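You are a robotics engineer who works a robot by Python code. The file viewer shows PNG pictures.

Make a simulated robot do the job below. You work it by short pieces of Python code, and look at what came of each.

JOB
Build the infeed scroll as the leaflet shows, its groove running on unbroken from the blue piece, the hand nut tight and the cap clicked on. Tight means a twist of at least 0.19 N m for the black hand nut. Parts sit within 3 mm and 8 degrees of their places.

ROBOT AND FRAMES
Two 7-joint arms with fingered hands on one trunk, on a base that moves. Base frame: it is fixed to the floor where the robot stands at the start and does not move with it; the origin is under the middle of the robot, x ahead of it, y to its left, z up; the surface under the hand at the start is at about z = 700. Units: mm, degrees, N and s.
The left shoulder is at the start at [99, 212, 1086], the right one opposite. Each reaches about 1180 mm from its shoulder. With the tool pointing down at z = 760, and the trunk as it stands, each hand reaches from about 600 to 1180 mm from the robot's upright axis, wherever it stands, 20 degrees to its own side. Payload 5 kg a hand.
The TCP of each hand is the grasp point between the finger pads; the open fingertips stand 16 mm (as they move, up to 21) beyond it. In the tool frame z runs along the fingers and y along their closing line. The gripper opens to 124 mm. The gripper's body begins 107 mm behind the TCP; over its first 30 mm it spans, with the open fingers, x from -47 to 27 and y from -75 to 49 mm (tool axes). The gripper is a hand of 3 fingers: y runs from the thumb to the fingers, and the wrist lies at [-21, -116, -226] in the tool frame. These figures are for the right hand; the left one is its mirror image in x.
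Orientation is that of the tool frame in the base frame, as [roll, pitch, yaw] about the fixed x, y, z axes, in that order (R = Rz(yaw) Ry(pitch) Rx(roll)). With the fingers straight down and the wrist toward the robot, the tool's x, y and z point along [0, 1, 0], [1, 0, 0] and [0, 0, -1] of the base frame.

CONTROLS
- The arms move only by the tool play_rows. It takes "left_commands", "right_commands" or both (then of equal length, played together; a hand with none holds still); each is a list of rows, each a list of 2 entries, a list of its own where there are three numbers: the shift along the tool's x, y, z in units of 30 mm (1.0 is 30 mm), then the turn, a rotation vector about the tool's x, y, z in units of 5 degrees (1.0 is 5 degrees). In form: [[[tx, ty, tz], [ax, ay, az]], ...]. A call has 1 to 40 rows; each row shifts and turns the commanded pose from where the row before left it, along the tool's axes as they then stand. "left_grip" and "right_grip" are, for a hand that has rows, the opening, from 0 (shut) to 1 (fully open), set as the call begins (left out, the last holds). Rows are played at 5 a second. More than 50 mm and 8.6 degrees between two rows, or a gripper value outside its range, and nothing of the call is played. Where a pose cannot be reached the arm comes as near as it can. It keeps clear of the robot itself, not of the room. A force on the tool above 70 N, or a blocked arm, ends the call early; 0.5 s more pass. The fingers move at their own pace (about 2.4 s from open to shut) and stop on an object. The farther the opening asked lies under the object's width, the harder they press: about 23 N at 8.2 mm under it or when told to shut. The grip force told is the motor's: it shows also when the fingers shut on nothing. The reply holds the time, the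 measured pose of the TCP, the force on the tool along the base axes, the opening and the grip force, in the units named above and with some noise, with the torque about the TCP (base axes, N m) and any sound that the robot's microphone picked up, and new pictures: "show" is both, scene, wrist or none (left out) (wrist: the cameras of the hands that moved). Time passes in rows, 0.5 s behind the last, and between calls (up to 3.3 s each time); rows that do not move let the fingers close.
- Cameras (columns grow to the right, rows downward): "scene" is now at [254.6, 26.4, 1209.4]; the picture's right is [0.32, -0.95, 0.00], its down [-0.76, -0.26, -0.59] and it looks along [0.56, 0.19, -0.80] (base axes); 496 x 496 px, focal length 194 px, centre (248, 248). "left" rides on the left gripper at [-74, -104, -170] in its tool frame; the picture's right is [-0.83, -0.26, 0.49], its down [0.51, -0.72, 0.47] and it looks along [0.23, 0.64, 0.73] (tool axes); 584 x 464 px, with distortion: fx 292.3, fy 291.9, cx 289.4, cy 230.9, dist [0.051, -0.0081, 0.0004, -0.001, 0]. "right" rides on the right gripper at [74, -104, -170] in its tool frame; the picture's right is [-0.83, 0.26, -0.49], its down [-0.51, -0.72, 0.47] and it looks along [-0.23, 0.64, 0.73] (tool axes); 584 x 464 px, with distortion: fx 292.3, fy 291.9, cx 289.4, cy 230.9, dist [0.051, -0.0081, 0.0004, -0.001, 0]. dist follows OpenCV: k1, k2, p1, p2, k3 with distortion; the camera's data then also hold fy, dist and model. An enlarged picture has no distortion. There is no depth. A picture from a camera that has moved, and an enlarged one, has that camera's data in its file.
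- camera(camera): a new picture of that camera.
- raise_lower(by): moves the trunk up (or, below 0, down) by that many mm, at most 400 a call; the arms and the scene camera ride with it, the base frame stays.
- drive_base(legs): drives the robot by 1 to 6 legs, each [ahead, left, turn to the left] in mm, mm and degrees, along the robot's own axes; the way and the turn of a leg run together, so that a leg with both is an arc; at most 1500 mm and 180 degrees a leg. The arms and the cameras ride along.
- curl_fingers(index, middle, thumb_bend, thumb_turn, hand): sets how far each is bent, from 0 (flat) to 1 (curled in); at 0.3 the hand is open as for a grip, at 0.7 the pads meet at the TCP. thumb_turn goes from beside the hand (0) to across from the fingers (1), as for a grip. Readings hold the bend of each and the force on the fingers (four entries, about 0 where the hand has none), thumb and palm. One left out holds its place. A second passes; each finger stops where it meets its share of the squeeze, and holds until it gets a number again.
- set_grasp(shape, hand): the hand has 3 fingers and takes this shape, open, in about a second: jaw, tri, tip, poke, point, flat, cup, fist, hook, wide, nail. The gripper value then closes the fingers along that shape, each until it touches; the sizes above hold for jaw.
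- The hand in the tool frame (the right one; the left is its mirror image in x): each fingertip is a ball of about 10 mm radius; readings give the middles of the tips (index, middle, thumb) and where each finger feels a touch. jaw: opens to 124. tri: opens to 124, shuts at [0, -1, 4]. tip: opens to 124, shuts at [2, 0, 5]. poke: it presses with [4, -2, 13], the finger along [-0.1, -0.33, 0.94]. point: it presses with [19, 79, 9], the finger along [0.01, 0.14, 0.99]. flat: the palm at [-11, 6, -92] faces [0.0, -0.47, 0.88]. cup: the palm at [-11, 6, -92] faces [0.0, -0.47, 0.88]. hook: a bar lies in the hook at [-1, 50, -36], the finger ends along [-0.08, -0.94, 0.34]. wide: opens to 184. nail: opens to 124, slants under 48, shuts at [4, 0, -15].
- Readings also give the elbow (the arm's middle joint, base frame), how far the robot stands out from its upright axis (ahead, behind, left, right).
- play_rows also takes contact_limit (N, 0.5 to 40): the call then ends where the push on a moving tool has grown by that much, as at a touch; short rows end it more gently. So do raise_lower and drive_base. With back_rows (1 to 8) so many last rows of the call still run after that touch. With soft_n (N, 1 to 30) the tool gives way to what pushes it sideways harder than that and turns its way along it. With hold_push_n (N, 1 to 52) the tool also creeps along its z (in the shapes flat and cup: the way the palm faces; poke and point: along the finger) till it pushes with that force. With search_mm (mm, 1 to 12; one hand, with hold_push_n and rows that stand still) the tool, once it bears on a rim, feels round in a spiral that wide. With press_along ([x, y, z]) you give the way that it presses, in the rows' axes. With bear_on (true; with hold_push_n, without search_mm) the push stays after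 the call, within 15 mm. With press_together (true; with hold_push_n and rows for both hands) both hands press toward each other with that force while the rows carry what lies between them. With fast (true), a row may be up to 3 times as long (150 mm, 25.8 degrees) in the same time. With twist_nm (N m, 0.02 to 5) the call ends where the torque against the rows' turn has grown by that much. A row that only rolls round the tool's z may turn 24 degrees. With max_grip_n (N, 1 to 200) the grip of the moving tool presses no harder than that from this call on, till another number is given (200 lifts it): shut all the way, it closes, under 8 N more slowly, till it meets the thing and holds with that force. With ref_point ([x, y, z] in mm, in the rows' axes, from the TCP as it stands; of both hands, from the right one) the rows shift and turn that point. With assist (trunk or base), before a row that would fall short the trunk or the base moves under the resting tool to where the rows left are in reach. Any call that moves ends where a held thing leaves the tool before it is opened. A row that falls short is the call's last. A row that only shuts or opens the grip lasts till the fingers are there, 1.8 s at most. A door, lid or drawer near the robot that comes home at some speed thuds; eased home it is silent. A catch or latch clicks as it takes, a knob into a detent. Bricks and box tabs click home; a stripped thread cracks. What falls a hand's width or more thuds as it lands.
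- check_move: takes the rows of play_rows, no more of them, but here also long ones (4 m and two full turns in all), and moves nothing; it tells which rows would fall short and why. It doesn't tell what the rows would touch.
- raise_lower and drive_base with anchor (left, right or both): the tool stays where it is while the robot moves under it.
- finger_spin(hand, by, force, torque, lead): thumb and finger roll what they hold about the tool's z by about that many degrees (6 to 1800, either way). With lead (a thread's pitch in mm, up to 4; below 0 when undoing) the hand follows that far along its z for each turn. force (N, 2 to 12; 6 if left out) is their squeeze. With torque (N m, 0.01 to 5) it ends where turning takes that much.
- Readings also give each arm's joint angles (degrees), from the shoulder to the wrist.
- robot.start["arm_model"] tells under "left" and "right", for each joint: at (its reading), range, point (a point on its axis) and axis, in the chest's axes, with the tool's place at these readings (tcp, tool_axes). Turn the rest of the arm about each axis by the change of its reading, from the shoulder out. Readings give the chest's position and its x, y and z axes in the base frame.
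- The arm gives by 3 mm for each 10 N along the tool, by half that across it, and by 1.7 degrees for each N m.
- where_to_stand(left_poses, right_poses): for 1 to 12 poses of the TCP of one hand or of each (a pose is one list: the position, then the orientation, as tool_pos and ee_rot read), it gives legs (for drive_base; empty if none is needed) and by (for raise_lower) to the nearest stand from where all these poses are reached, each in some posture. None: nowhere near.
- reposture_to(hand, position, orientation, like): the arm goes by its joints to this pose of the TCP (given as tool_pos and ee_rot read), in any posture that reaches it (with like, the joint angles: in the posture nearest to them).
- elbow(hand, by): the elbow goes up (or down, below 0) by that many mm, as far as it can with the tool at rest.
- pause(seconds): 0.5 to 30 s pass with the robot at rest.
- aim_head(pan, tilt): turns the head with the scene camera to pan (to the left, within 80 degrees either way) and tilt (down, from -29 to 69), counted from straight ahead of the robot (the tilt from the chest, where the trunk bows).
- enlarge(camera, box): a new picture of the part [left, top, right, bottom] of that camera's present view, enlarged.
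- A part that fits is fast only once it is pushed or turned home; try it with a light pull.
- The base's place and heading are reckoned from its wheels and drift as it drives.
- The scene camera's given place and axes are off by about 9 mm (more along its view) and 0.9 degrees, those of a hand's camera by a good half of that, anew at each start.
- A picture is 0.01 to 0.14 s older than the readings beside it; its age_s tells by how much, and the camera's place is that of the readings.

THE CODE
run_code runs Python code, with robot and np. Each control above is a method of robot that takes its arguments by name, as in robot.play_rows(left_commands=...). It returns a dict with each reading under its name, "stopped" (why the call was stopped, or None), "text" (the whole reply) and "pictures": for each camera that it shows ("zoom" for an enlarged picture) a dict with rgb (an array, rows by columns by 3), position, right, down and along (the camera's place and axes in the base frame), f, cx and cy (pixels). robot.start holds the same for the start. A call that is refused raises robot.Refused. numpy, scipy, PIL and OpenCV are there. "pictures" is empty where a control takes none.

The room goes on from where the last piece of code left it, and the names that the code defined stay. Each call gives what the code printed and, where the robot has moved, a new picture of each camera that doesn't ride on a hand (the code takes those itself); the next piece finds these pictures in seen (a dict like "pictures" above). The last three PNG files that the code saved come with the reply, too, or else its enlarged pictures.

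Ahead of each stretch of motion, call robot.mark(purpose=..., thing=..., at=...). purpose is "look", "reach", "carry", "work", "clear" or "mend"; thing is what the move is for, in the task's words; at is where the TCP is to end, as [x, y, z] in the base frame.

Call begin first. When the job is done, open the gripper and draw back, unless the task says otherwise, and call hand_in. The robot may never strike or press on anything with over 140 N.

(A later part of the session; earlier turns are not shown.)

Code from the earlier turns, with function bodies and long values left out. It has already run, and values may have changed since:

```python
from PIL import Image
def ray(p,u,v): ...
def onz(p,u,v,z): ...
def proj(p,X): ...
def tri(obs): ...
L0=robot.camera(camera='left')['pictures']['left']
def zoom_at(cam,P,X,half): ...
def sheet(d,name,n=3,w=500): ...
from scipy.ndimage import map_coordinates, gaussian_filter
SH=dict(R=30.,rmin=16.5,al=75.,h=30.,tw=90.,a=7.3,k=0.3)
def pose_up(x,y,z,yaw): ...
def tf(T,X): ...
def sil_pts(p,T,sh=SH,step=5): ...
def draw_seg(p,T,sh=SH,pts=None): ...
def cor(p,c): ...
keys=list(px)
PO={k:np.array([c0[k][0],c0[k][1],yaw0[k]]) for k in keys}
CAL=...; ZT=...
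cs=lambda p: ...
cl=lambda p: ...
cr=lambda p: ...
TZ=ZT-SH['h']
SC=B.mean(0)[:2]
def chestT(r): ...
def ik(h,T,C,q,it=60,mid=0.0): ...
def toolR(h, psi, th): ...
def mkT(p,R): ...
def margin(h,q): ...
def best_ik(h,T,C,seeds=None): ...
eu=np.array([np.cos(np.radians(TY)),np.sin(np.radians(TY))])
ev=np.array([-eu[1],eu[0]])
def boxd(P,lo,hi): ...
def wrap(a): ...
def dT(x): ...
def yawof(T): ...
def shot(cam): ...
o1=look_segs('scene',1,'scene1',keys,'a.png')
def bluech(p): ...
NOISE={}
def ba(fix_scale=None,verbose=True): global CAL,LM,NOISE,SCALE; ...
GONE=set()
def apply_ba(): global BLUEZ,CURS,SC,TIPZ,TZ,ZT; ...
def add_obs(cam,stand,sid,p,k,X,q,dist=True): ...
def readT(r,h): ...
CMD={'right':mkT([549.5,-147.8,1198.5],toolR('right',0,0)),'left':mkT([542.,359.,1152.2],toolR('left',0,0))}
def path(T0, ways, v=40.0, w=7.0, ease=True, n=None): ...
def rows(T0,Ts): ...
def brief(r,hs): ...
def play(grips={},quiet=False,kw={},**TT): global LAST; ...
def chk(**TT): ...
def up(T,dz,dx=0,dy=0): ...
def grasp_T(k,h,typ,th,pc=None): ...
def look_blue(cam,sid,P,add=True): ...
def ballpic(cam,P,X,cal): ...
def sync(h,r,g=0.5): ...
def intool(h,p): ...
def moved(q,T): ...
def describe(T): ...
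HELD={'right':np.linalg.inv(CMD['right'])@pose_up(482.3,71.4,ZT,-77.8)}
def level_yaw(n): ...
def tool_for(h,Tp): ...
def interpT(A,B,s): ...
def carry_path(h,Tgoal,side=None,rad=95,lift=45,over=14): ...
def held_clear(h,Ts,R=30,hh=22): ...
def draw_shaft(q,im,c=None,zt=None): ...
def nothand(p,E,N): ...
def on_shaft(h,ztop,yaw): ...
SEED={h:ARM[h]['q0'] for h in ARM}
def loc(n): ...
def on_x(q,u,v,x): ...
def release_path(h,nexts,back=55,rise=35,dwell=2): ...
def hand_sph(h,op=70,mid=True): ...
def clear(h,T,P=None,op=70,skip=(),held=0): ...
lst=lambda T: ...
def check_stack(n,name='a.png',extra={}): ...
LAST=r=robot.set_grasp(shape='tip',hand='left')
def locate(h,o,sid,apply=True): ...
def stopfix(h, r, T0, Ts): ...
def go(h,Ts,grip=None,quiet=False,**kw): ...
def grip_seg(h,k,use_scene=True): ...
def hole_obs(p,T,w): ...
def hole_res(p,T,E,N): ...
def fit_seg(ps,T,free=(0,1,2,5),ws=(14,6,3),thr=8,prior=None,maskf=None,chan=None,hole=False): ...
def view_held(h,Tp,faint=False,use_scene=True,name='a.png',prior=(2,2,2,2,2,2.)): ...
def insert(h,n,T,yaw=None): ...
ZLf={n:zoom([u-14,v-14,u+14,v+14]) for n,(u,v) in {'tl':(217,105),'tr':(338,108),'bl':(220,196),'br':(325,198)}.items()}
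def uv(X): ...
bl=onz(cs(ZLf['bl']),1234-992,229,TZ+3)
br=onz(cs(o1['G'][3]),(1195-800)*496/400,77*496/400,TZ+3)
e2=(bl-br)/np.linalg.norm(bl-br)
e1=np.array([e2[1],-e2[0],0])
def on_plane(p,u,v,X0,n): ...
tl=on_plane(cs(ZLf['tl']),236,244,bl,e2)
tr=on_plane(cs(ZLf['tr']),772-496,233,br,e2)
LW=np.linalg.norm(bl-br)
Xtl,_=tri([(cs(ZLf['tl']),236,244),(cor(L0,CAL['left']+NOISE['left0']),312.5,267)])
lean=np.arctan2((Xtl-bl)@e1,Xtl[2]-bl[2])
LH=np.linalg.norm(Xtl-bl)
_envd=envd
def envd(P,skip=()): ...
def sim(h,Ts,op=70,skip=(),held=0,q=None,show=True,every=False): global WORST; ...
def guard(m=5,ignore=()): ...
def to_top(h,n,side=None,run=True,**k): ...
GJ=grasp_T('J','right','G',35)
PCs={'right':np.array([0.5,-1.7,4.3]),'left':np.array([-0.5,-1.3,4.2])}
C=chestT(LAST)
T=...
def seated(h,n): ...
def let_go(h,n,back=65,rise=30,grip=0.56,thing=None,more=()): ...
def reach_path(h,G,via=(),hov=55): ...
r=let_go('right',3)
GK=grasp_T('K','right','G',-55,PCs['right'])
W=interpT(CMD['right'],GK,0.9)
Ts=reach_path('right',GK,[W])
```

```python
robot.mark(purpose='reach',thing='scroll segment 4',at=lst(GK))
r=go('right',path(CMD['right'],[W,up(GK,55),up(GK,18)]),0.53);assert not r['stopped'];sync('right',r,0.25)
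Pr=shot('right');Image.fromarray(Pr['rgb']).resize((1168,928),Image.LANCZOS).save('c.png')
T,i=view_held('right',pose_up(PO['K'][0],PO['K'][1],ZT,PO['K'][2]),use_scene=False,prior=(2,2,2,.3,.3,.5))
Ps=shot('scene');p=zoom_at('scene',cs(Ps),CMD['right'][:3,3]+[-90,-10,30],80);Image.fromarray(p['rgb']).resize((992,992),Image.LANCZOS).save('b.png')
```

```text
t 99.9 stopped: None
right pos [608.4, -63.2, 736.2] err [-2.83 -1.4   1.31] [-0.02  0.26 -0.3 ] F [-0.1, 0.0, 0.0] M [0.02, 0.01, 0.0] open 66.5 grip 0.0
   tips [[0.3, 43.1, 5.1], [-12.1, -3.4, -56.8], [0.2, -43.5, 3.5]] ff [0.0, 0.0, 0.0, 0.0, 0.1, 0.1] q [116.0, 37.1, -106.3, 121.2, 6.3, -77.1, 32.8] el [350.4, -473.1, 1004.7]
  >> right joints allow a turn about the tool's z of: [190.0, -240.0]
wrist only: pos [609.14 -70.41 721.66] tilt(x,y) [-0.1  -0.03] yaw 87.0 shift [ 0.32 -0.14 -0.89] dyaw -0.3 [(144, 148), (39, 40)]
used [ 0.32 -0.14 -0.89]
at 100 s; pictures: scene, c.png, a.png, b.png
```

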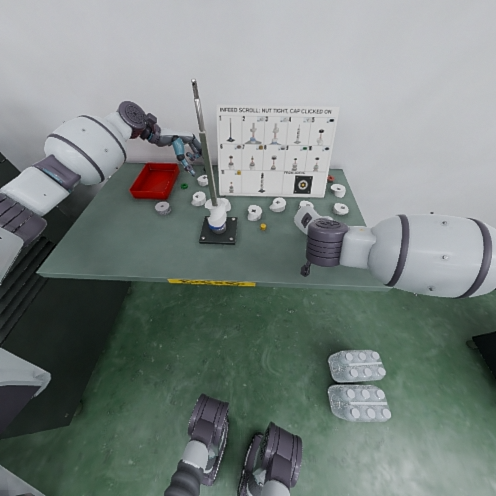

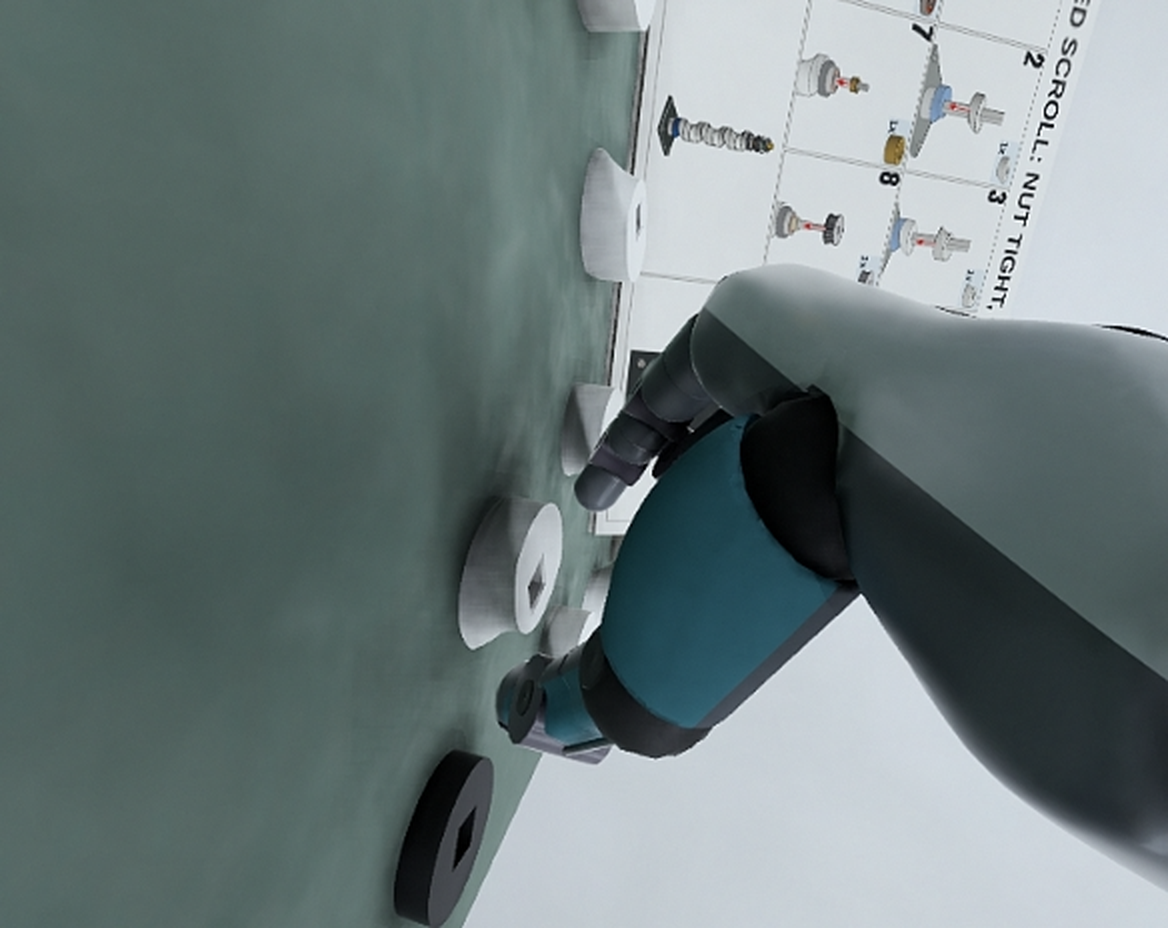

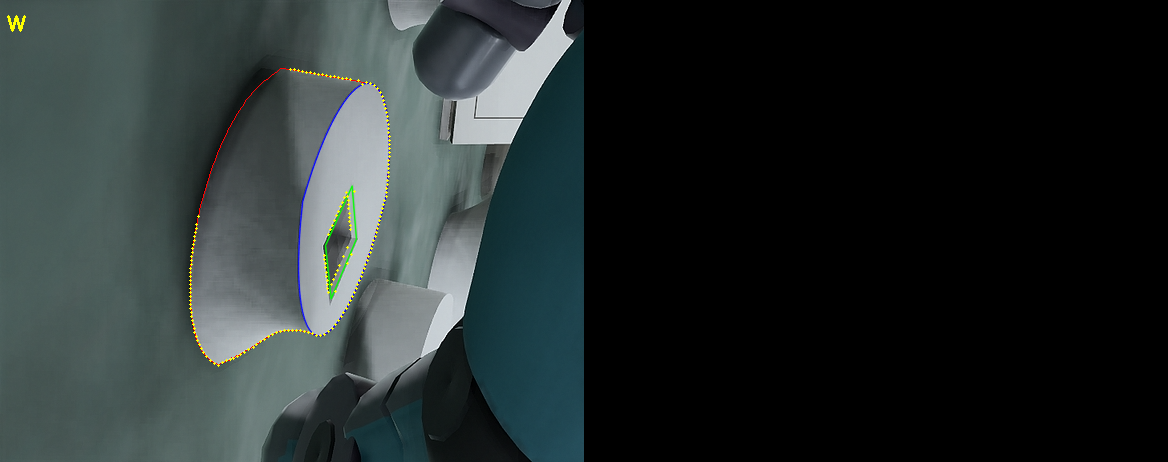

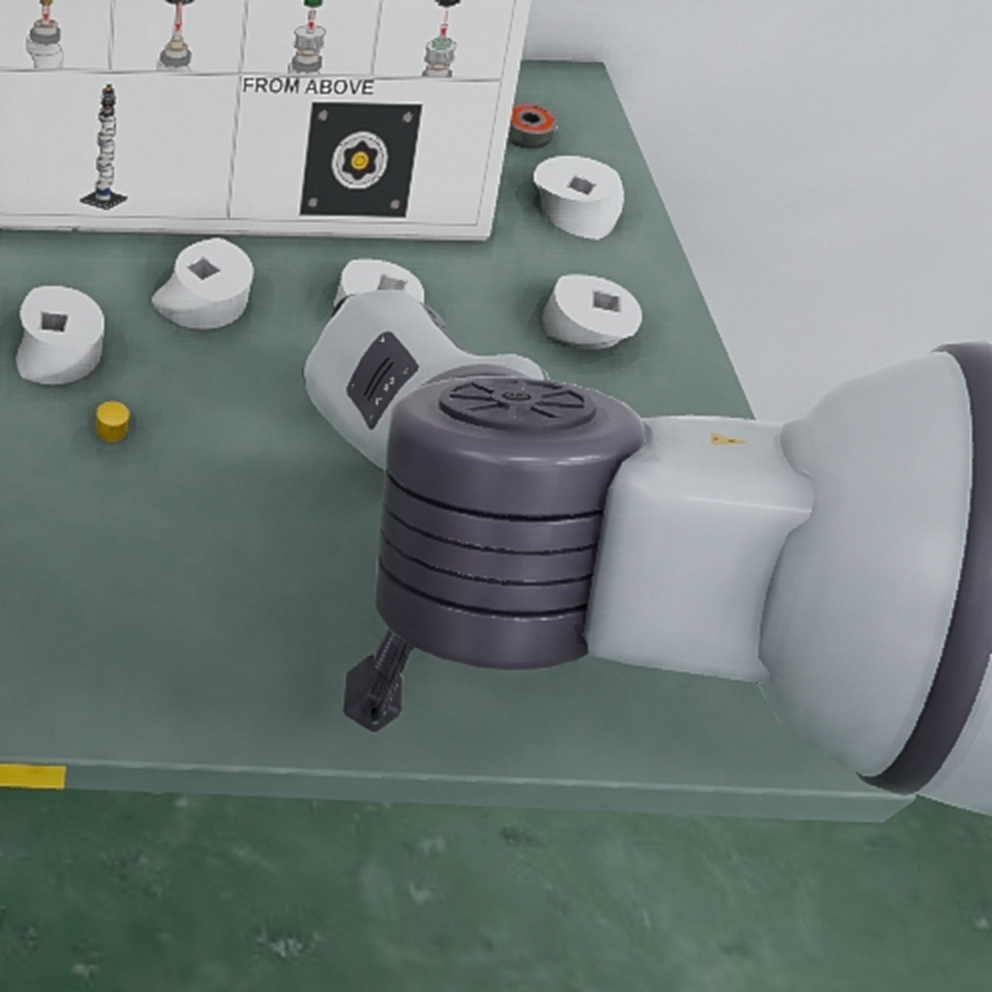

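```python
CMD['right'][:3,3]-=0.7*(T[:3,3]-np.r_[PO['K'][:2],ZT])
r=go('right',[up(GK,6),GK],contact_limit=4);assert not r['stopped']
r,T=grip_seg('right','K',use_scene=False);assert 36<r['right_opening']<48
T,i=to_top('right',4)
Pr=shot('right');Image.fromarray(Pr['rgb']).resize((1168,928),Image.LANCZOS).save('c.png')
```

```text
t 101.1 stopped: None
right pos [610.8, -63.6, 716.1] err [-0.43 -1.8  -0.79] [-0.06  0.3  -0.18] F [0.5, 0.0, -0.3] M [0.01, 0.0, 0.0] open 66.5 grip 0.0
   tips [[0.3, 43.1, 5.1], [-12.1, -3.4, -56.8], [0.2, -43.5, 3.5]] ff [0.0, 0.0, 0.0, 0.1, 0.0, 0.0] q [114.2, 36.6, -106.6, 119.8, 4.5, -76.5, 33.2] el [351.5, -469.7, 993.4]
  >> right joints allow a turn about the tool's z of: [190.0, -240.0]
t 102.7 stopped: None
right pos [610.8, -63.6, 716.3] err [-0.43 -1.8  -0.59] [-0.06  0.3  -0.18] F [-0.9, -0.4, -0.1] M [0.02, 0.01, -0.03] open 42.9 grip 18.2
   tips [[0.7, 29.3, 4.5], [-12.1, -4.9, -64.8], [0.5, -32.9, 3.1]] ff [17.2, 0.2, 0.1, 0.1, 17.0, 0.1] q [114.2, 36.7, -106.6, 119.8, 4.5, -76.5, 33.3] el [351.5, -470.0, 995.9]
  >> right joints allow a turn about the tool's z of: [190.0, -240.0]
wrist only: pos [607.73 -70.86 722.91] tilt(x,y) [0.71 0.63] yaw 87.4 shift [-1.09 -0.59  0.37] dyaw 0.1 [(97, 119), (36, 40)]
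used [-1.09 -0.59  0.37]
right 17 rows; margin 14 q [133  19 -72 115  70 -50 -29] [(15, ('shaft', 'tip'), 16), (38, ('table', 'hand'), 0), (40, ('disc', 'tip'), 0), (42, ('G', 'tip'), 0), (54, ('shaft', 'hand'), 11)]
held part to shaft 7.0 [107.  96.  84.  73.  59.  42.  24.  19.  17.  13.  10.   8.]
right 10 rows; margin 24 q [104  21 -82 118  39 -43 -30] [(1, ('shaft', 'tip'), 0), (99, ('table', 'tip'), 0), (106, ('plate', 'tip'), 9), (322, ('leaf', 'tip'), 2)]
every row is in reach
right fingertips at the last pose, as now bent (base frame): [[479.0, 298.0, 832.0], [450.0, 245.0, 882.0], [506.0, 243.0, 833.0]]
t 106.6 stopped: None
right pos [489.4, 270.9, 1131.4] err [ 0.74 -0.68 -1.96] [-0.01 -0.15 -0.18] F [1.6, 0.2, 0.2] M [-0.01, -0.02, 0.01] open 42.2 grip 18.3
   tips [[0.7, 29.3, 4.5], [-11.6, -3.1, -72.8], [1.1, -33.4, 3.3]] ff [16.7, 0.0, 0.1, 0.0, 16.3, 0.0] q [149.1, 21.6, -89.2, 115.0, 73.4, -34.6, -21.0] el [382.5, -355.2, 1267.3]
  >> right joints allow a turn about the tool's z of: [150.0, -180.0]
wrist only: pos [ 495.49  264.25 1138.69] tilt(x,y) [ 0.67 -0.56] yaw 152.9 shift [ 0.18 -0.13 -0.56] dyaw 1.3 [(37, 40), (35, 40)]
with scene: pos [ 495.53  264.21 1138.7 ] tilt(x,y) [ 0.67 -0.56] yaw 152.9 shift [ 0.21 -0.17 -0.54] [(3, 12)]
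used [ 0.18 -0.13 -0.56]
at 107 s; pictures: scene, a.png, b.png, c.png
```

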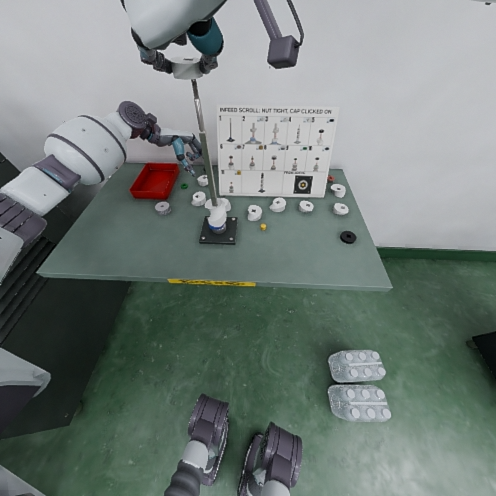

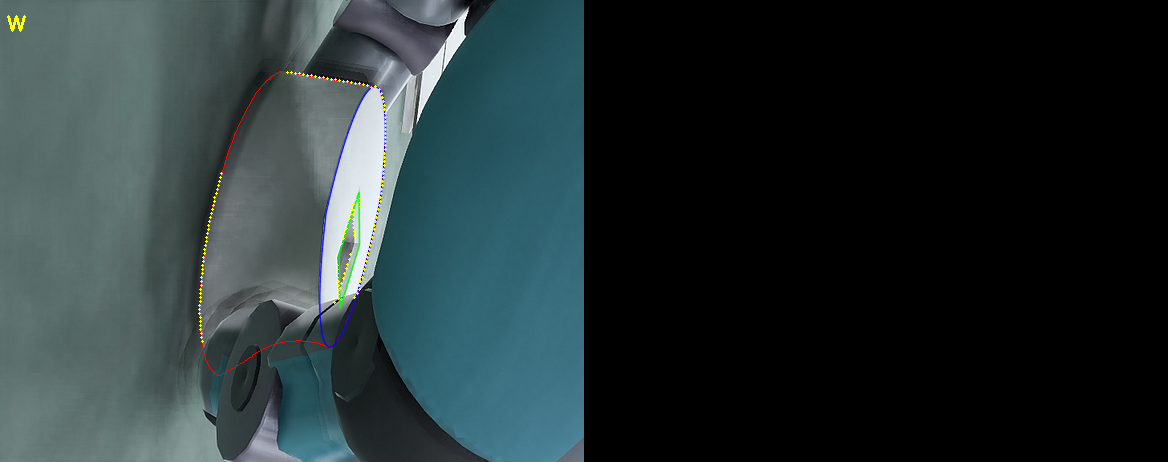

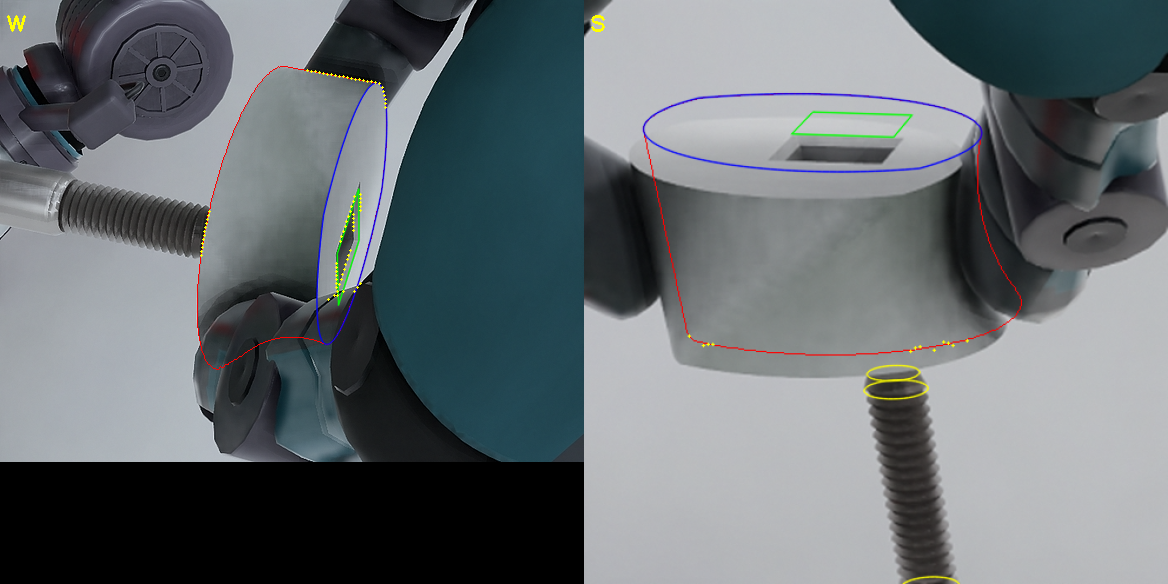

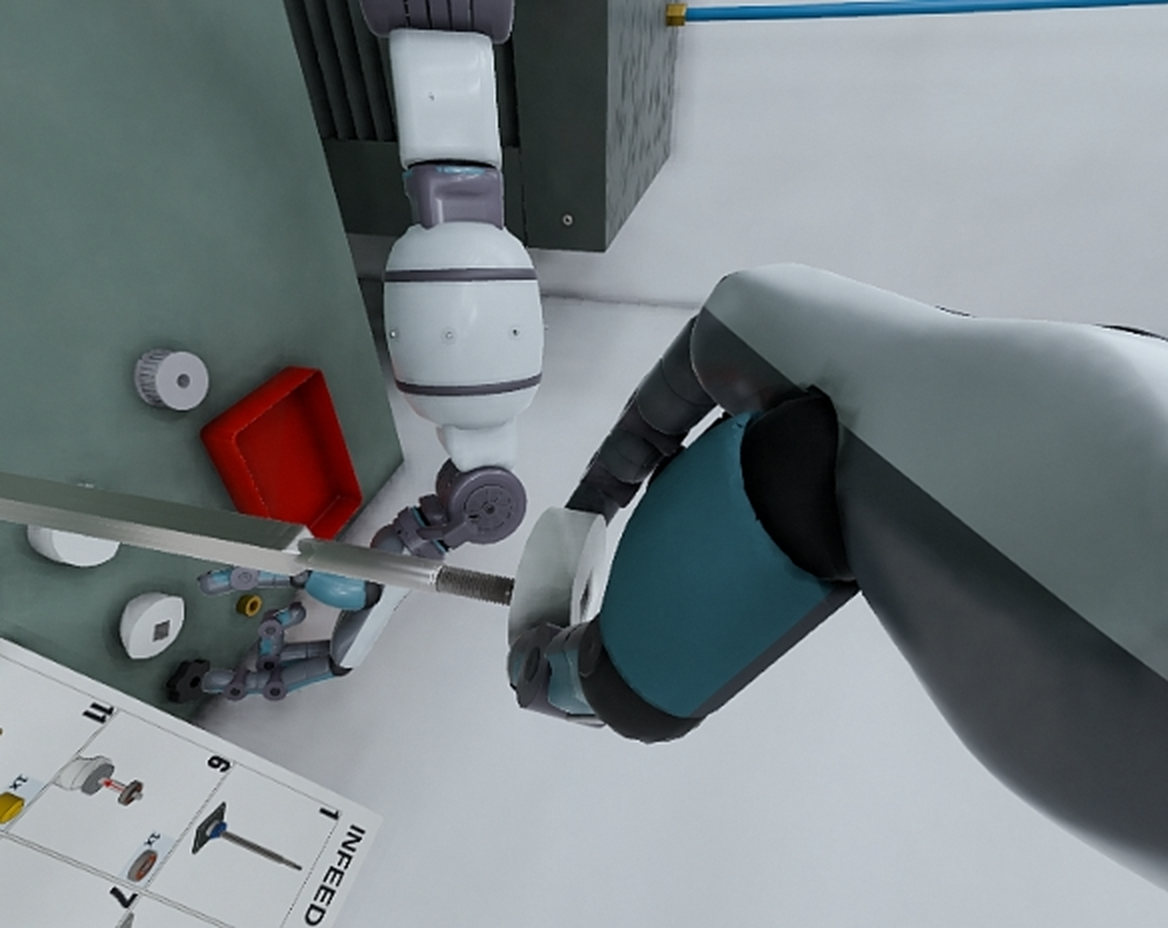

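```python
def shaft_off(q,z0=-26,z1=-9,rad=4.7,span=4):
    v=np.r_[SC,0]-np.r_[q['position'][:2],0];v/=np.linalg.norm(v);n=np.array([-v[1],v[0],0]);s=np.arange(-rad-span,rad+span,.05);zz=TIPZ+np.linspace(z0,z1,60)
    X=np.r_[SC,0]+s[None,:,None]*n+zz[:,None,None]*np.array([0,0,1.]);uv_=proj(q,X.reshape(-1,3))
    I=np.stack([map_coordinates(q['rgb'][...,c].astype(float),uv_[:,::-1].T,order=1,mode='nearest').reshape(len(zz),len(s)) for c in range(3)],-1).mean(0)
    g=np.linalg.norm(np.gradient(gaussian_filter(I,(3,0)),axis=0),axis=1)
    best=max((np.sqrt(g[i]*g[i+k]),(s[i]+s[i+k])/2,k*.05) for k in range(int((2*rad-.7)/.05),int((2*rad+.7)/.05)) for i in range(len(s)-k))
    return n,best[1],best[2],best[0]
def anyedge(p,E,N):
    def at(Q): return np.stack([map_coordinates(p['rgb'][...,i].astype(float),[Q[:,1],Q[:,0]],order=1,mode='nearest') for i in range(3)],1)
    a=at(E-N*4);return (np.abs(a[:,2]-a[:,0])<22)&(a[:,0]>75)
def align_top(h,name='b.png'):
    Tp=CMD[h]@HELD[h];X=tf(Tp,np.array([0,0,-22.]))
    P=shot(h);qw=moved(intool(h,zoom_at(h,moved(intool(h,P),CMD[h]),X,66)),CMD[h])
    side=abs(ray(qw,*proj(qw,X)[0])[2])<0.5;qw['faint']=side
    Tw,iw=fit_seg([qw],Tp,free=range(6),ws=(8,5,3),maskf=anyedge if side else nothand,prior=np.array([.7,.7,.7,1,1,1.]),hole=True)
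    P=shot('scene');qs=cs(zoom_at('scene',cs(P),X-[0,0,2],27));qs['faint']=True
    best=None
    vs=(X-qs['position']);vs/=np.linalg.norm(vs);ns=np.cross([0,0,1],vs);ns/=np.linalg.norm(ns)
    g=gaussian_filter(qs['rgb'].astype(float).mean(2),1.5);Pp,Np=sil_pts(qs,Tw,SH,3);c0_=proj(qs,X)[0]
    for a in np.arange(-5,5.1,.25):
        for b in np.arange(-5,5.1,.25):
            d=proj(qs,X+a*ns+[0,0,b])[0]-c0_;A=Pp+d+Np*1.5;B=Pp+d-Np*1.5
            sc=np.minimum(np.abs(map_coordinates(g,A[:,::-1].T,order=1,mode='nearest')-map_coordinates(g,B[:,::-1].T,order=1,mode='nearest')),6).sum()
            if best is None or sc>best[0]: best=(sc,a,b)
    T1=Tw.copy();T1[:3,3]+=best[1]*ns+[0,0,best[2]]
    Ts_,is_=fit_seg([qs],T1,free=range(6),ws=(5,3),maskf=anyedge,prior=np.array([.3,.3,.3,.7,.7,.7]))
    n1,o1_,w1,g1=shaft_off(qs);print('wrist',describe(Tw),iw['each'],'\nscene',describe(Ts_),is_['each'],'shaft off %.2f width %.1f'%(o1_,w1))
    A=[n1[:2]/.25];b=[((Ts_[:2,3]-SC)@n1[:2]-o1_)/.25]
    A+=[np.array([1,0])/1.2,np.array([0,1])/1.2];b+=list((Tw[:2,3]-SC)/1.2)
    if side:
        n2,o2_,w2,g2=shaft_off(qw);print('wrist shaft off %.2f width %.1f'%(o2_,w2));A.append(n2[:2]/.25);b.append(((Tw[:2,3]-SC)@n2[:2]-o2_)/.25)
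    e=np.linalg.lstsq(np.array(A),np.array(b),rcond=None)[0]
    T=interpT(Tw,Ts_,.35);T[:3,3]=np.r_[SC+e,Ts_[2,3]+((SC+e-Ts_[:2,3])@vs[:2])*vs[2]]
    print('used',T[:3,3]-Tp[:3,3],describe(T),'dyaw %.1f'%wrap(yawof(T)-yawof(Tp)))
    sheet({'w':draw_shaft(qw,draw_seg(qw,Tw,SH,iw['obs'][0])),'s':draw_shaft(qs,draw_seg(qs,Ts_,SH,is_['obs'][0]))},name,2,584)
    return T,dict(ns=is_['n'],nw=iw['n'])
T,i=align_top('right')
```

```text
wrist pos [ 495.31  263.97 1138.79] tilt(x,y) [ 0.59 -0.38] yaw 151.5 [(100, 125)] 
scene pos [ 493.99  266.72 1136.16] tilt(x,y) [ 0.47 -0.42] yaw 151.8 [(132, 150)] shaft off 0.25 width 8.7
wrist shaft off -2.20 width 8.7
used [-1.01  2.05 -3.1 ] pos [ 494.3   266.43 1136.14] tilt(x,y) [ 0.55 -0.4 ] yaw 151.6 dyaw -0.0
at 107 s; pictures: b.png
```

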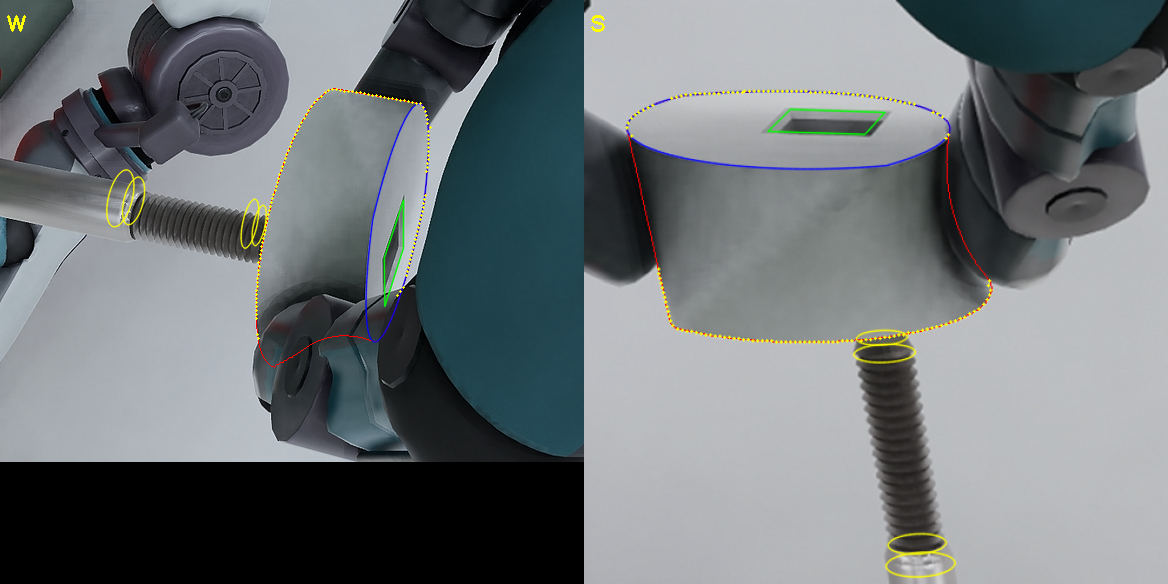

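```python
H0=HELD['right'].copy();HELD['right']=np.linalg.inv(CMD['right'])@T;y=level_yaw(4)
r=go('right',[on_shaft('right',z,y) for z in (TIPZ+24,TIPZ,TIPZ-30,TIPZ-60,TIPZ-80,TIPZ-110)],contact_limit=6)
Ps=shot('scene');zs=zoom_at('scene',cs(Ps),np.r_[SC,TIPZ-80],45)
Pr=shot('right');zr=zoom_at('right',cr(Pr),np.r_[SC,TIPZ-110],100)
Pl=shot('left')
sheet({'s':zs,'r':zr},'a.png',2,700)
```

```text
t 112.6 stopped: None
right pos [489.6, 269.9, 996.0] err [-0.09  0.4  -1.37] [-0.06  0.29 -0.26] F [-1.5, 0.1, -0.3] M [-0.01, -0.01, 0.03] open 42.1 grip 18.2
   tips [[0.7, 29.3, 4.5], [-11.6, -3.1, -72.8], [1.1, -33.4, 3.3]] ff [16.6, 0.0, 0.0, 0.1, 16.4, 0.0] q [136.7, 21.6, -93.4, 119.6, 51.7, -34.9, -12.0] el [407.0, -356.0, 1171.1]
  >> right joints allow a turn about the tool's z of: [170.0, -210.0]
at 113 s; pictures: scene, a.png
```

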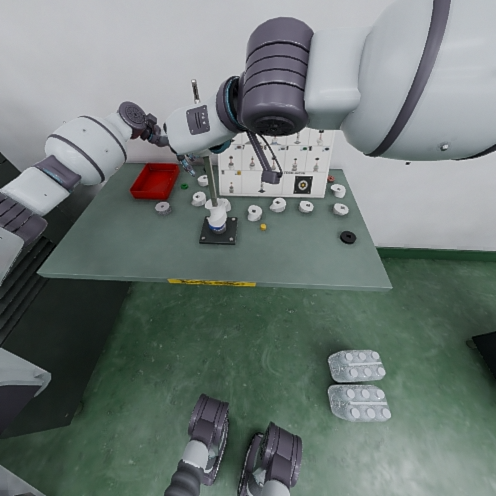

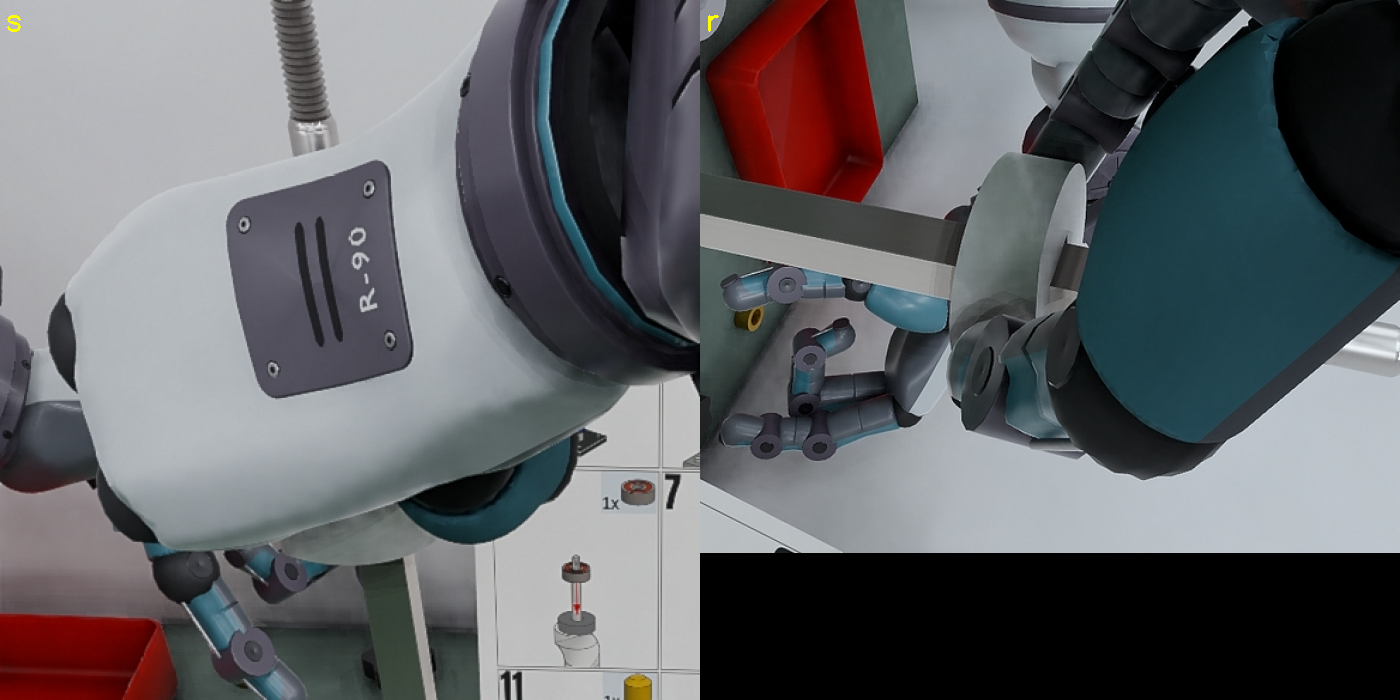

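```python
def slide_seat(h,n,y=None):
    y=level_yaw(n) if y is None else y;zf=BLUEZ+22*n
    r=go(h,path(CMD[h],[on_shaft(h,zf+6,y)],v=24))
    if r['stopped']: return r
    r=go(h,[on_shaft(h,zf+1,y),on_shaft(h,zf-6,y)],contact_limit=3)
    print('seat',(CMD[h]@HELD[h])[2,3],'wanted',zf);return r
r=slide_seat('right',4)
Pr=shot('right');zr=zoom_at('right',cr(Pr),np.r_[SC,BLUEZ+66],100);sheet({'r':zr},'a.png',1,700)
```

```text
t 114.7 stopped: None
right pos [490.1, 268.8, 843.2] err [ 0.41 -0.7  -2.42] [-0.02  0.2  -0.26] F [0.3, 0.5, -0.7] M [-0.01, -0.03, -0.02] open 42.2 grip 18.1
   tips [[0.7, 29.3, 4.5], [-11.6, -3.1, -72.8], [0.1, -33.5, 3.7]] ff [17.6, 0.1, 0.1, 0.0, 17.2, 0.1] q [120.0, 21.4, -96.6, 118.7, 32.3, -35.0, -10.4] el [413.5, -353.1, 1031.7]
  >> right joints allow a turn about the tool's z of: [200.0, -110.0]
t 115.9 stopped: stopped in row 2 (right hand): the force on the tool changed by as much as was asked; the commanded pose now lies on the row's line, as far along as the tool got
right pos [489.8, 269.4, 836.1] err [ 0.11 -0.1   2.48] [ 0.08  0.25 -0.2 ] F [1.3, -0.2, -0.5] M [0.04, 0.01, 0.02] open 41.7 grip 18.0
   tips [[0.7, 29.3, 4.5], [-11.6, -3.1, -72.8], [0.1, -33.5, 3.7]] ff [16.8, 0.1, 0.0, 0.0, 16.3, 0.1] q [119.1, 21.5, -96.7, 118.5, 31.5, -34.9, -10.6] el [411.2, -354.9, 1025.0]
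  >> right joints allow a turn about the tool's z of: [200.0, -110.0]
  >> stopped in row 2 (right hand): the force on the tool changed by as much as was asked; the commanded pose now lies on the row's line, as far along as the tool got
seat 838.9690511131714 wanted 842.490167730045
at 116 s; pictures: scene, a.png
```

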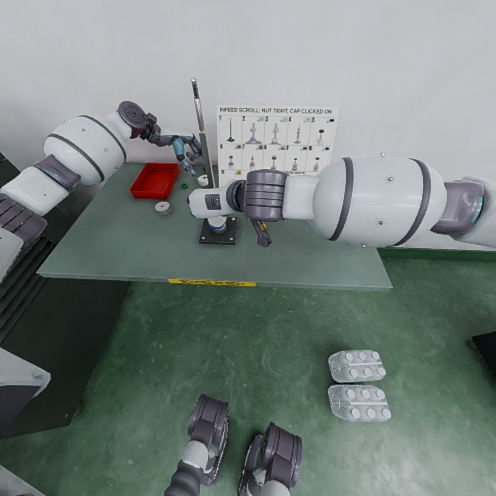

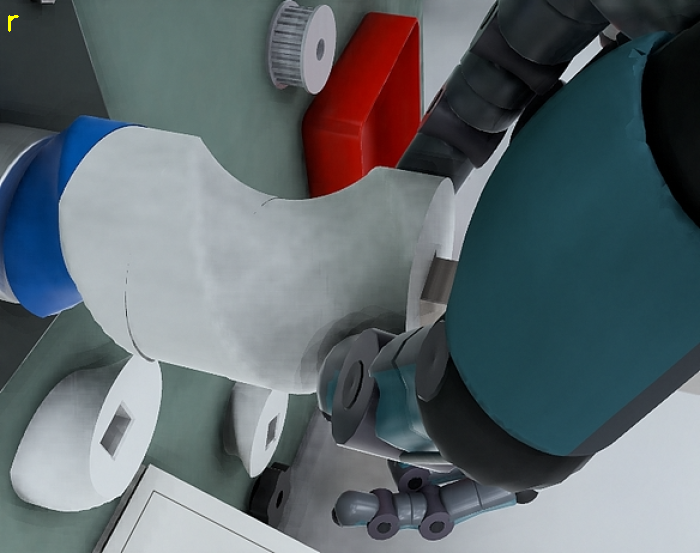

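```python
def seated(h,n,H=None):
    if H is not None: HELD[h]=H
    CMD[h][2,3]=on_shaft(h,BLUEZ+22*n-0.4,level_yaw(n))[2,3]
seated('right',4,H0);NST=4;apply_ba()
GF=grasp_T('F','right','L',-55,PCs['right'])
def clear_path(h,more,back=60,rise=25):
    T0=CMD[h];z=T0[:3,2];d=-z[:2]/np.linalg.norm(z[:2])
    return [T0]*2+path(T0,[up(T0,rise,*(d*back))]+list(more))
W=interpT(CMD['right'],GF,0.25);W[:3,3]=[465,160,850]
Ts=clear_path('right',[W,up(GF,65)]);sim('right',Ts+[up(GF,30),GF],op=69,skip=('F',),every=True);chk(right=Ts+[up(GF,30),GF])
```

```text
0 [490. 270. 836.] [119  22 -96 119  32 -35 -12] [(-4, 'stack', 'tip'), (8, 'shaft', 'hand'), (99, 'table', 'tip')]
1 [490. 270. 836.] [118  22 -95 119  32 -36 -13] [(-4, 'stack', 'tip'), (8, 'shaft', 'hand'), (99, 'table', 'tip')]
2 [475. 262. 843.] [117  23 -94 121  32 -38 -13] [(-1, 'stack', 'tip'), (19, 'shaft', 'tip'), (99, 'table', 'tip')]
3 [446. 245. 856.] [117  24 -93 127  31 -42 -11] [(24, 'stack', 'tip'), (42, 'shaft', 'tip'), (99, 'table', 'tip')]
4 [447. 211. 857.] [114  28 -91 130  29 -46  -9] [(24, 'stack', 'tip'), (42, 'shaft', 'tip'), (99, 'table', 'tip')]
5 [459. 178. 852.] [112  31 -89 132  26 -50  -7] [(24, 'stack', 'tip'), (43, 'shaft', 'tip'), (99, 'table', 'tip')]
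6 [484. 155. 844.] [110  32 -88 131  23 -54  -5] [(28, 'stack', 'tip'), (48, 'shaft', 'tip'), (99, 'table', 'tip')]
7 [517. 146. 833.] [108  31 -87 128  20 -57  -3] [(32, 'stack', 'tip'), (52, 'shaft', 'tip'), (99, 'table', 'tip')]
8 [550. 137. 823.] [106  30 -86 125  18 -60  -1] [(39, 'stack', 'hand'), (59, 'shaft', 'hand'), (90, 'E', 'tip')]
9 [584. 127. 812.] [105  28 -85 121  16 -62   0] [(53, 'stack', 'hand'), (72, 'shaft', 'hand'), (77, 'E', 'tip')]
10 [617. 118. 801.] [104  27 -84 116  14 -65   2] [(62, 'stack', 'hand'), (66, 'E', 'tip'), (80, 'shaft', 'hand')]
11 [650. 109. 791.] [103  25 -83 112  12 -67   4] [(60, 'E', 'tip'), (79, 'stack', 'hand'), (84, 'G', 'tip')]
12 [670. 104. 785.] [102  24 -82 108  11 -68   5] [(64, 'E', 'tip'), (64, 'leaf', 'tip'), (69, 'G', 'tip')]
13 [678. 102. 782.] [102  23 -82 107  10 -69   5] [(56, 'leaf', 'tip'), (64, 'G', 'tip'), (66, 'E', 'hand')]
14 [678. 102. 747.] [ 99  23 -82 105   7 -67   6] [(34, 'E', 'hand'), (39, 'leaf', 'tip'), (42, 'G', 'tip')]
15 [678. 102. 717.] [ 97  23 -83 104   4 -65   7] [(13, 'E', 'hand'), (18, 'table', 'hand'), (24, 'leaf', 'tip')]
right 16 rows; margin 12 q [ 97  23 -83 104   4 -65   7] [(-4, ('stack', 'tip'), 0), (8, ('shaft', 'hand'), 0), (13, ('E', 'hand'), 15), (18, ('table', 'hand'), 15), (19, ('shaft', 'tip'), 2)]
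every row is in reach
right fingertips at the last pose, as now bent (base frame): [[693.0, 126.0, 713.0], [629.0, 120.0, 768.0], [667.0, 70.0, 715.0]]
at 116 s; pictures: scene
```

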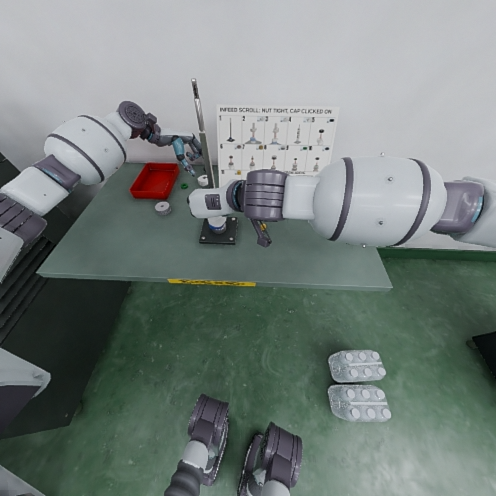

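```python
robot.mark(purpose='clear',thing='scroll segment 4',at=lst(Ts[-1]))
r=go('right',Ts,0.57);assert not r['stopped'];sync('right',r,0.3)
check_stack(4)
def locate_on(h,k,name='b.png'):
    T,i=view_held(h,pose_up(PO[k][0],PO[k][1],ZT,PO[k][2]),use_scene=False,prior=(1.5,1.5,1.5,.3,.3,.5),name=name)
    d=T[:3,3]-np.r_[PO[k][:2],ZT]
    if i['n']>70 and np.linalg.norm(d)<5: CMD[h][:3,3]-=0.8*d
    else: print('not used')
locate_on('left','C')
```

```text
t 120.4 stopped: None
right pos [677.4, 99.5, 782.1] err [-0.68 -2.    0.21] [0.04 0.09 0.17] F [-0.3, -0.4, 1.4] M [0.03, 0.0, -0.01] open 69.7 grip 0.1
   tips [[0.4, 44.3, 5.1], [-11.8, -4.1, -57.3], [0.6, -46.1, 3.7]] ff [0.1, 0.1, 0.0, 0.0, 0.0, 0.1] q [107.9, 23.6, -88.5, 107.0, 11.9, -67.3, 11.3] el [386.0, -370.0, 946.5]
  >> right joints allow a turn about the tool's z of: [170.0, -220.0]
wrist only: pos [730.87 434.24 722.02] tilt(x,y) [0.27 0.2 ] yaw -153.6 shift [-0.56 -0.95 -0.52] dyaw 0.5 [(91, 91), (40, 40)]
used [-0.56 -0.95 -0.52]
at 120 s; pictures: scene, a.png, b.png
```

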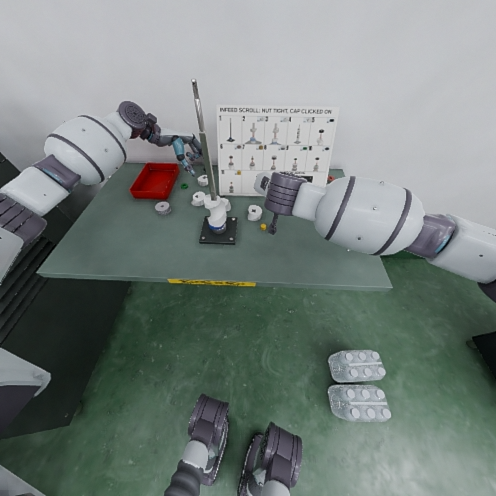

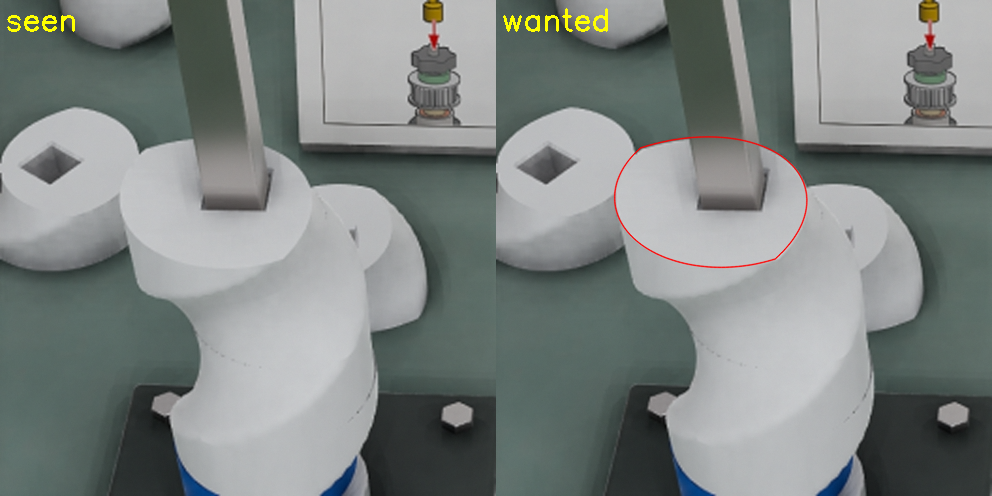

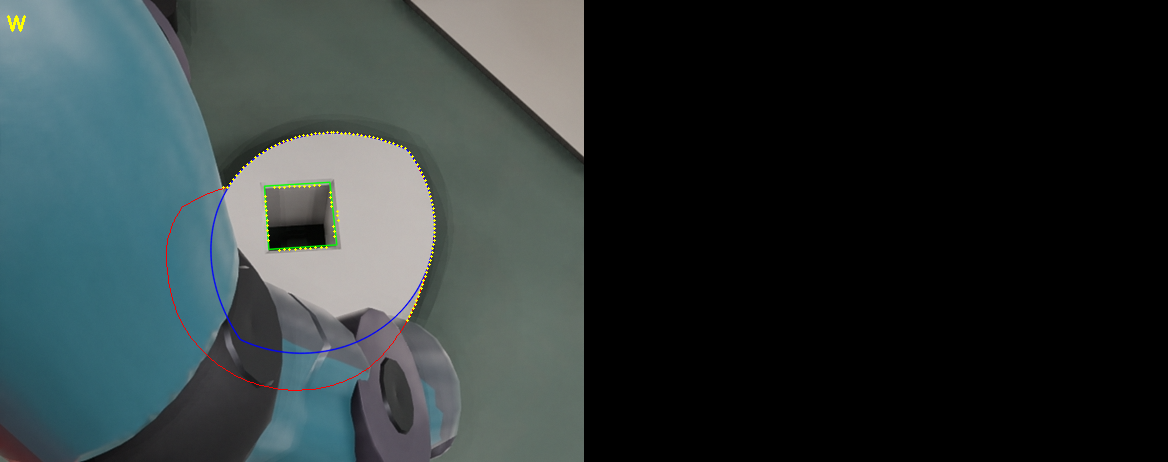

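```python
def to_top(h,n,side=None,run=True,**k):
    Tg=on_shaft(h,TIPZ+8+22,level_yaw(n));Ts=carry_path(h,Tg,side,**k);q=sim(h,Ts,op=44);held_clear(h,Ts)
    if run: guard(5)
    dn=[on_shaft(h,z,level_yaw(n)) for z in np.linspace(TIPZ,BLUEZ+22*n,10)]
    sim(h,dn,op=44,skip=('stack',),q=q)
    if run: guard(4,[('shaft','tip')])
    t=chk(**{h:Ts+dn})
    if not run: return Ts
    assert t.startswith('every row')
    robot.mark(purpose='carry',thing='scroll segment %d'%n,at=lst(dn[-1]))
    r=go(h,Ts);assert not r['stopped']
    return align_top(h)
def take(h,k,typ,th,n,G=None,grip=0.53,via=None,use_scene=False):
    G=grasp_T(k,h,typ,th,PCs[h]) if G is None else G
    Ts=path(CMD[h],[G],v=20) if via is None else reach_path(h,G,via)
    sim(h,Ts,op=66,skip=(k,));guard(4);assert chk(**{h:Ts}).startswith('every')
    robot.mark(purpose='reach',thing='scroll segment %d'%n,at=lst(G))
    r=go(h,Ts,grip);assert not r['stopped'] and abs(r[h+'_force'][2])<5
    r,T=grip_seg(h,k,use_scene);assert 36<r[h+'_opening']<49
take('left','C','L',35,5)
T,i=to_top('left',5)
```

```text
left 5 rows; margin 54 q [ 81  54 -38  68 100 -59  -6] [(12, ('nut', 'tip'), 4), (22, ('green', 'tip'), 4), (23, ('table', 'hand'), 4), (42, ('B', 'tip'), 2), (46, ('leaf', 'tip'), 1)]
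every row is in reach
left fingertips at the last pose, as now bent (base frame): [[770.0, 430.0, 712.0], [729.0, 483.0, 755.0], [680.0, 445.0, 712.0]]
t 121.6 stopped: None
left pos [725.8, 438.1, 715.5] err [-0.92 -0.68 -1.66] [ 0.3  -0.05 -0.08] F [0.4, -0.1, 0.2] M [0.01, 0.06, 0.0] open 65.3 grip 0.0
   tips [[0.7, 42.3, 4.6], [13.7, -4.2, -56.9], [-0.2, -43.7, 4.1]] ff [0.0, 0.1, 0.0, 0.0, 0.3, 0.1] q [81.8, 53.8, -39.2, 67.3, 101.0, -58.3, -5.9] el [190.5, 585.2, 896.0]
  >> left joints allow a turn about the tool's z of: [60.0, -150.0]
t 123.2 stopped: None
left pos [725.8, 438.8, 716.7] err [-0.92  0.02 -0.46] [ 0.31  0.03 -0.14] F [-1.0, 0.1, 0.9] M [0.01, 0.08, 0.04] open 42.6 grip 18.2
   tips [[-1.2, 28.9, 5.1], [13.5, -4.8, -65.1], [-0.5, -32.4, 2.6]] ff [16.8, 0.1, 0.0, 0.0, 18.4, 0.0] q [81.8, 53.8, -39.3, 67.4, 100.9, -58.3, -5.8] el [190.5, 585.2, 896.0]
  >> left joints allow a turn about the tool's z of: [60.0, -150.0]
wrist only: pos [729.73 436.17 722.28] tilt(x,y) [-0.53  1.12] yaw -154.1 shift [-1.69  0.98 -0.27] dyaw 0.1 [(128, 128), (40, 40)]
used [-1.69  0.98 -0.27]
left 17 rows; margin 13 q [112  72 -38 131  77 -88  92] [(20, ('shaft', 'tip'), 16), (27, ('nut', 'tip'), 0), (37, ('green', 'tip'), 0), (39, ('leaf', 'tip'), 3), (42, ('table', 'hand'), 0)]
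held part to shaft 8.0 [93. 84. 76. 67. 55. 38. 21. 20. 17. 14. 11.  9.]
left 10 rows; margin 5 q [ 84  82 -54 139  44 -58 105] [(8, ('shaft', 'tip'), 0), (99, ('table', 'tip'), 0), (129, ('plate', 'tip'), 9), (276, ('leaf', 'tip'), 4)]
every row is in reach
left fingertips at the last pose, as now bent (base frame): [[518.0, 275.0, 853.0], [465.0, 305.0, 904.0], [463.0, 249.0, 855.0]]
t 127.0 stopped: None
left pos [490.0, 263.6, 1132.0] err [-1.25 -1.2  -3.21] [ 0.07  0.   -0.  ] F [0.2, 0.5, -0.8] M [0.01, -0.04, -0.02] open 42.6 grip 17.8
   tips [[-1.2, 28.9, 5.1], [13.2, -2.6, -71.1], [-0.5, -32.4, 2.6]] ff [17.4, 0.0, 0.0, 0.1, 17.1, 0.1] q [109.1, 70.8, -35.3, 131.1, 76.2, -89.3, 92.0] el [134.9, 658.8, 1064.1]
  >> left joints allow a turn about the tool's z of: [250.0, -90.0]
wrist pos [ 495.7   264.34 1140.22] tilt(x,y) [0.02 0.47] yaw -117.8 [(56, 59), (39, 39)] 
scene pos [ 495.35  264.37 1138.43] tilt(x,y) [0.23 0.02] yaw -117.6 [(136, 152)] shaft off 0.30 width 8.7
used [ 0.44 -0.12 -1.87] pos [ 495.75  264.26 1138.37] tilt(x,y) [0.09 0.31] yaw -117.7 dyaw 0.7
at 127 s; pictures: scene, a.png, b.png
```

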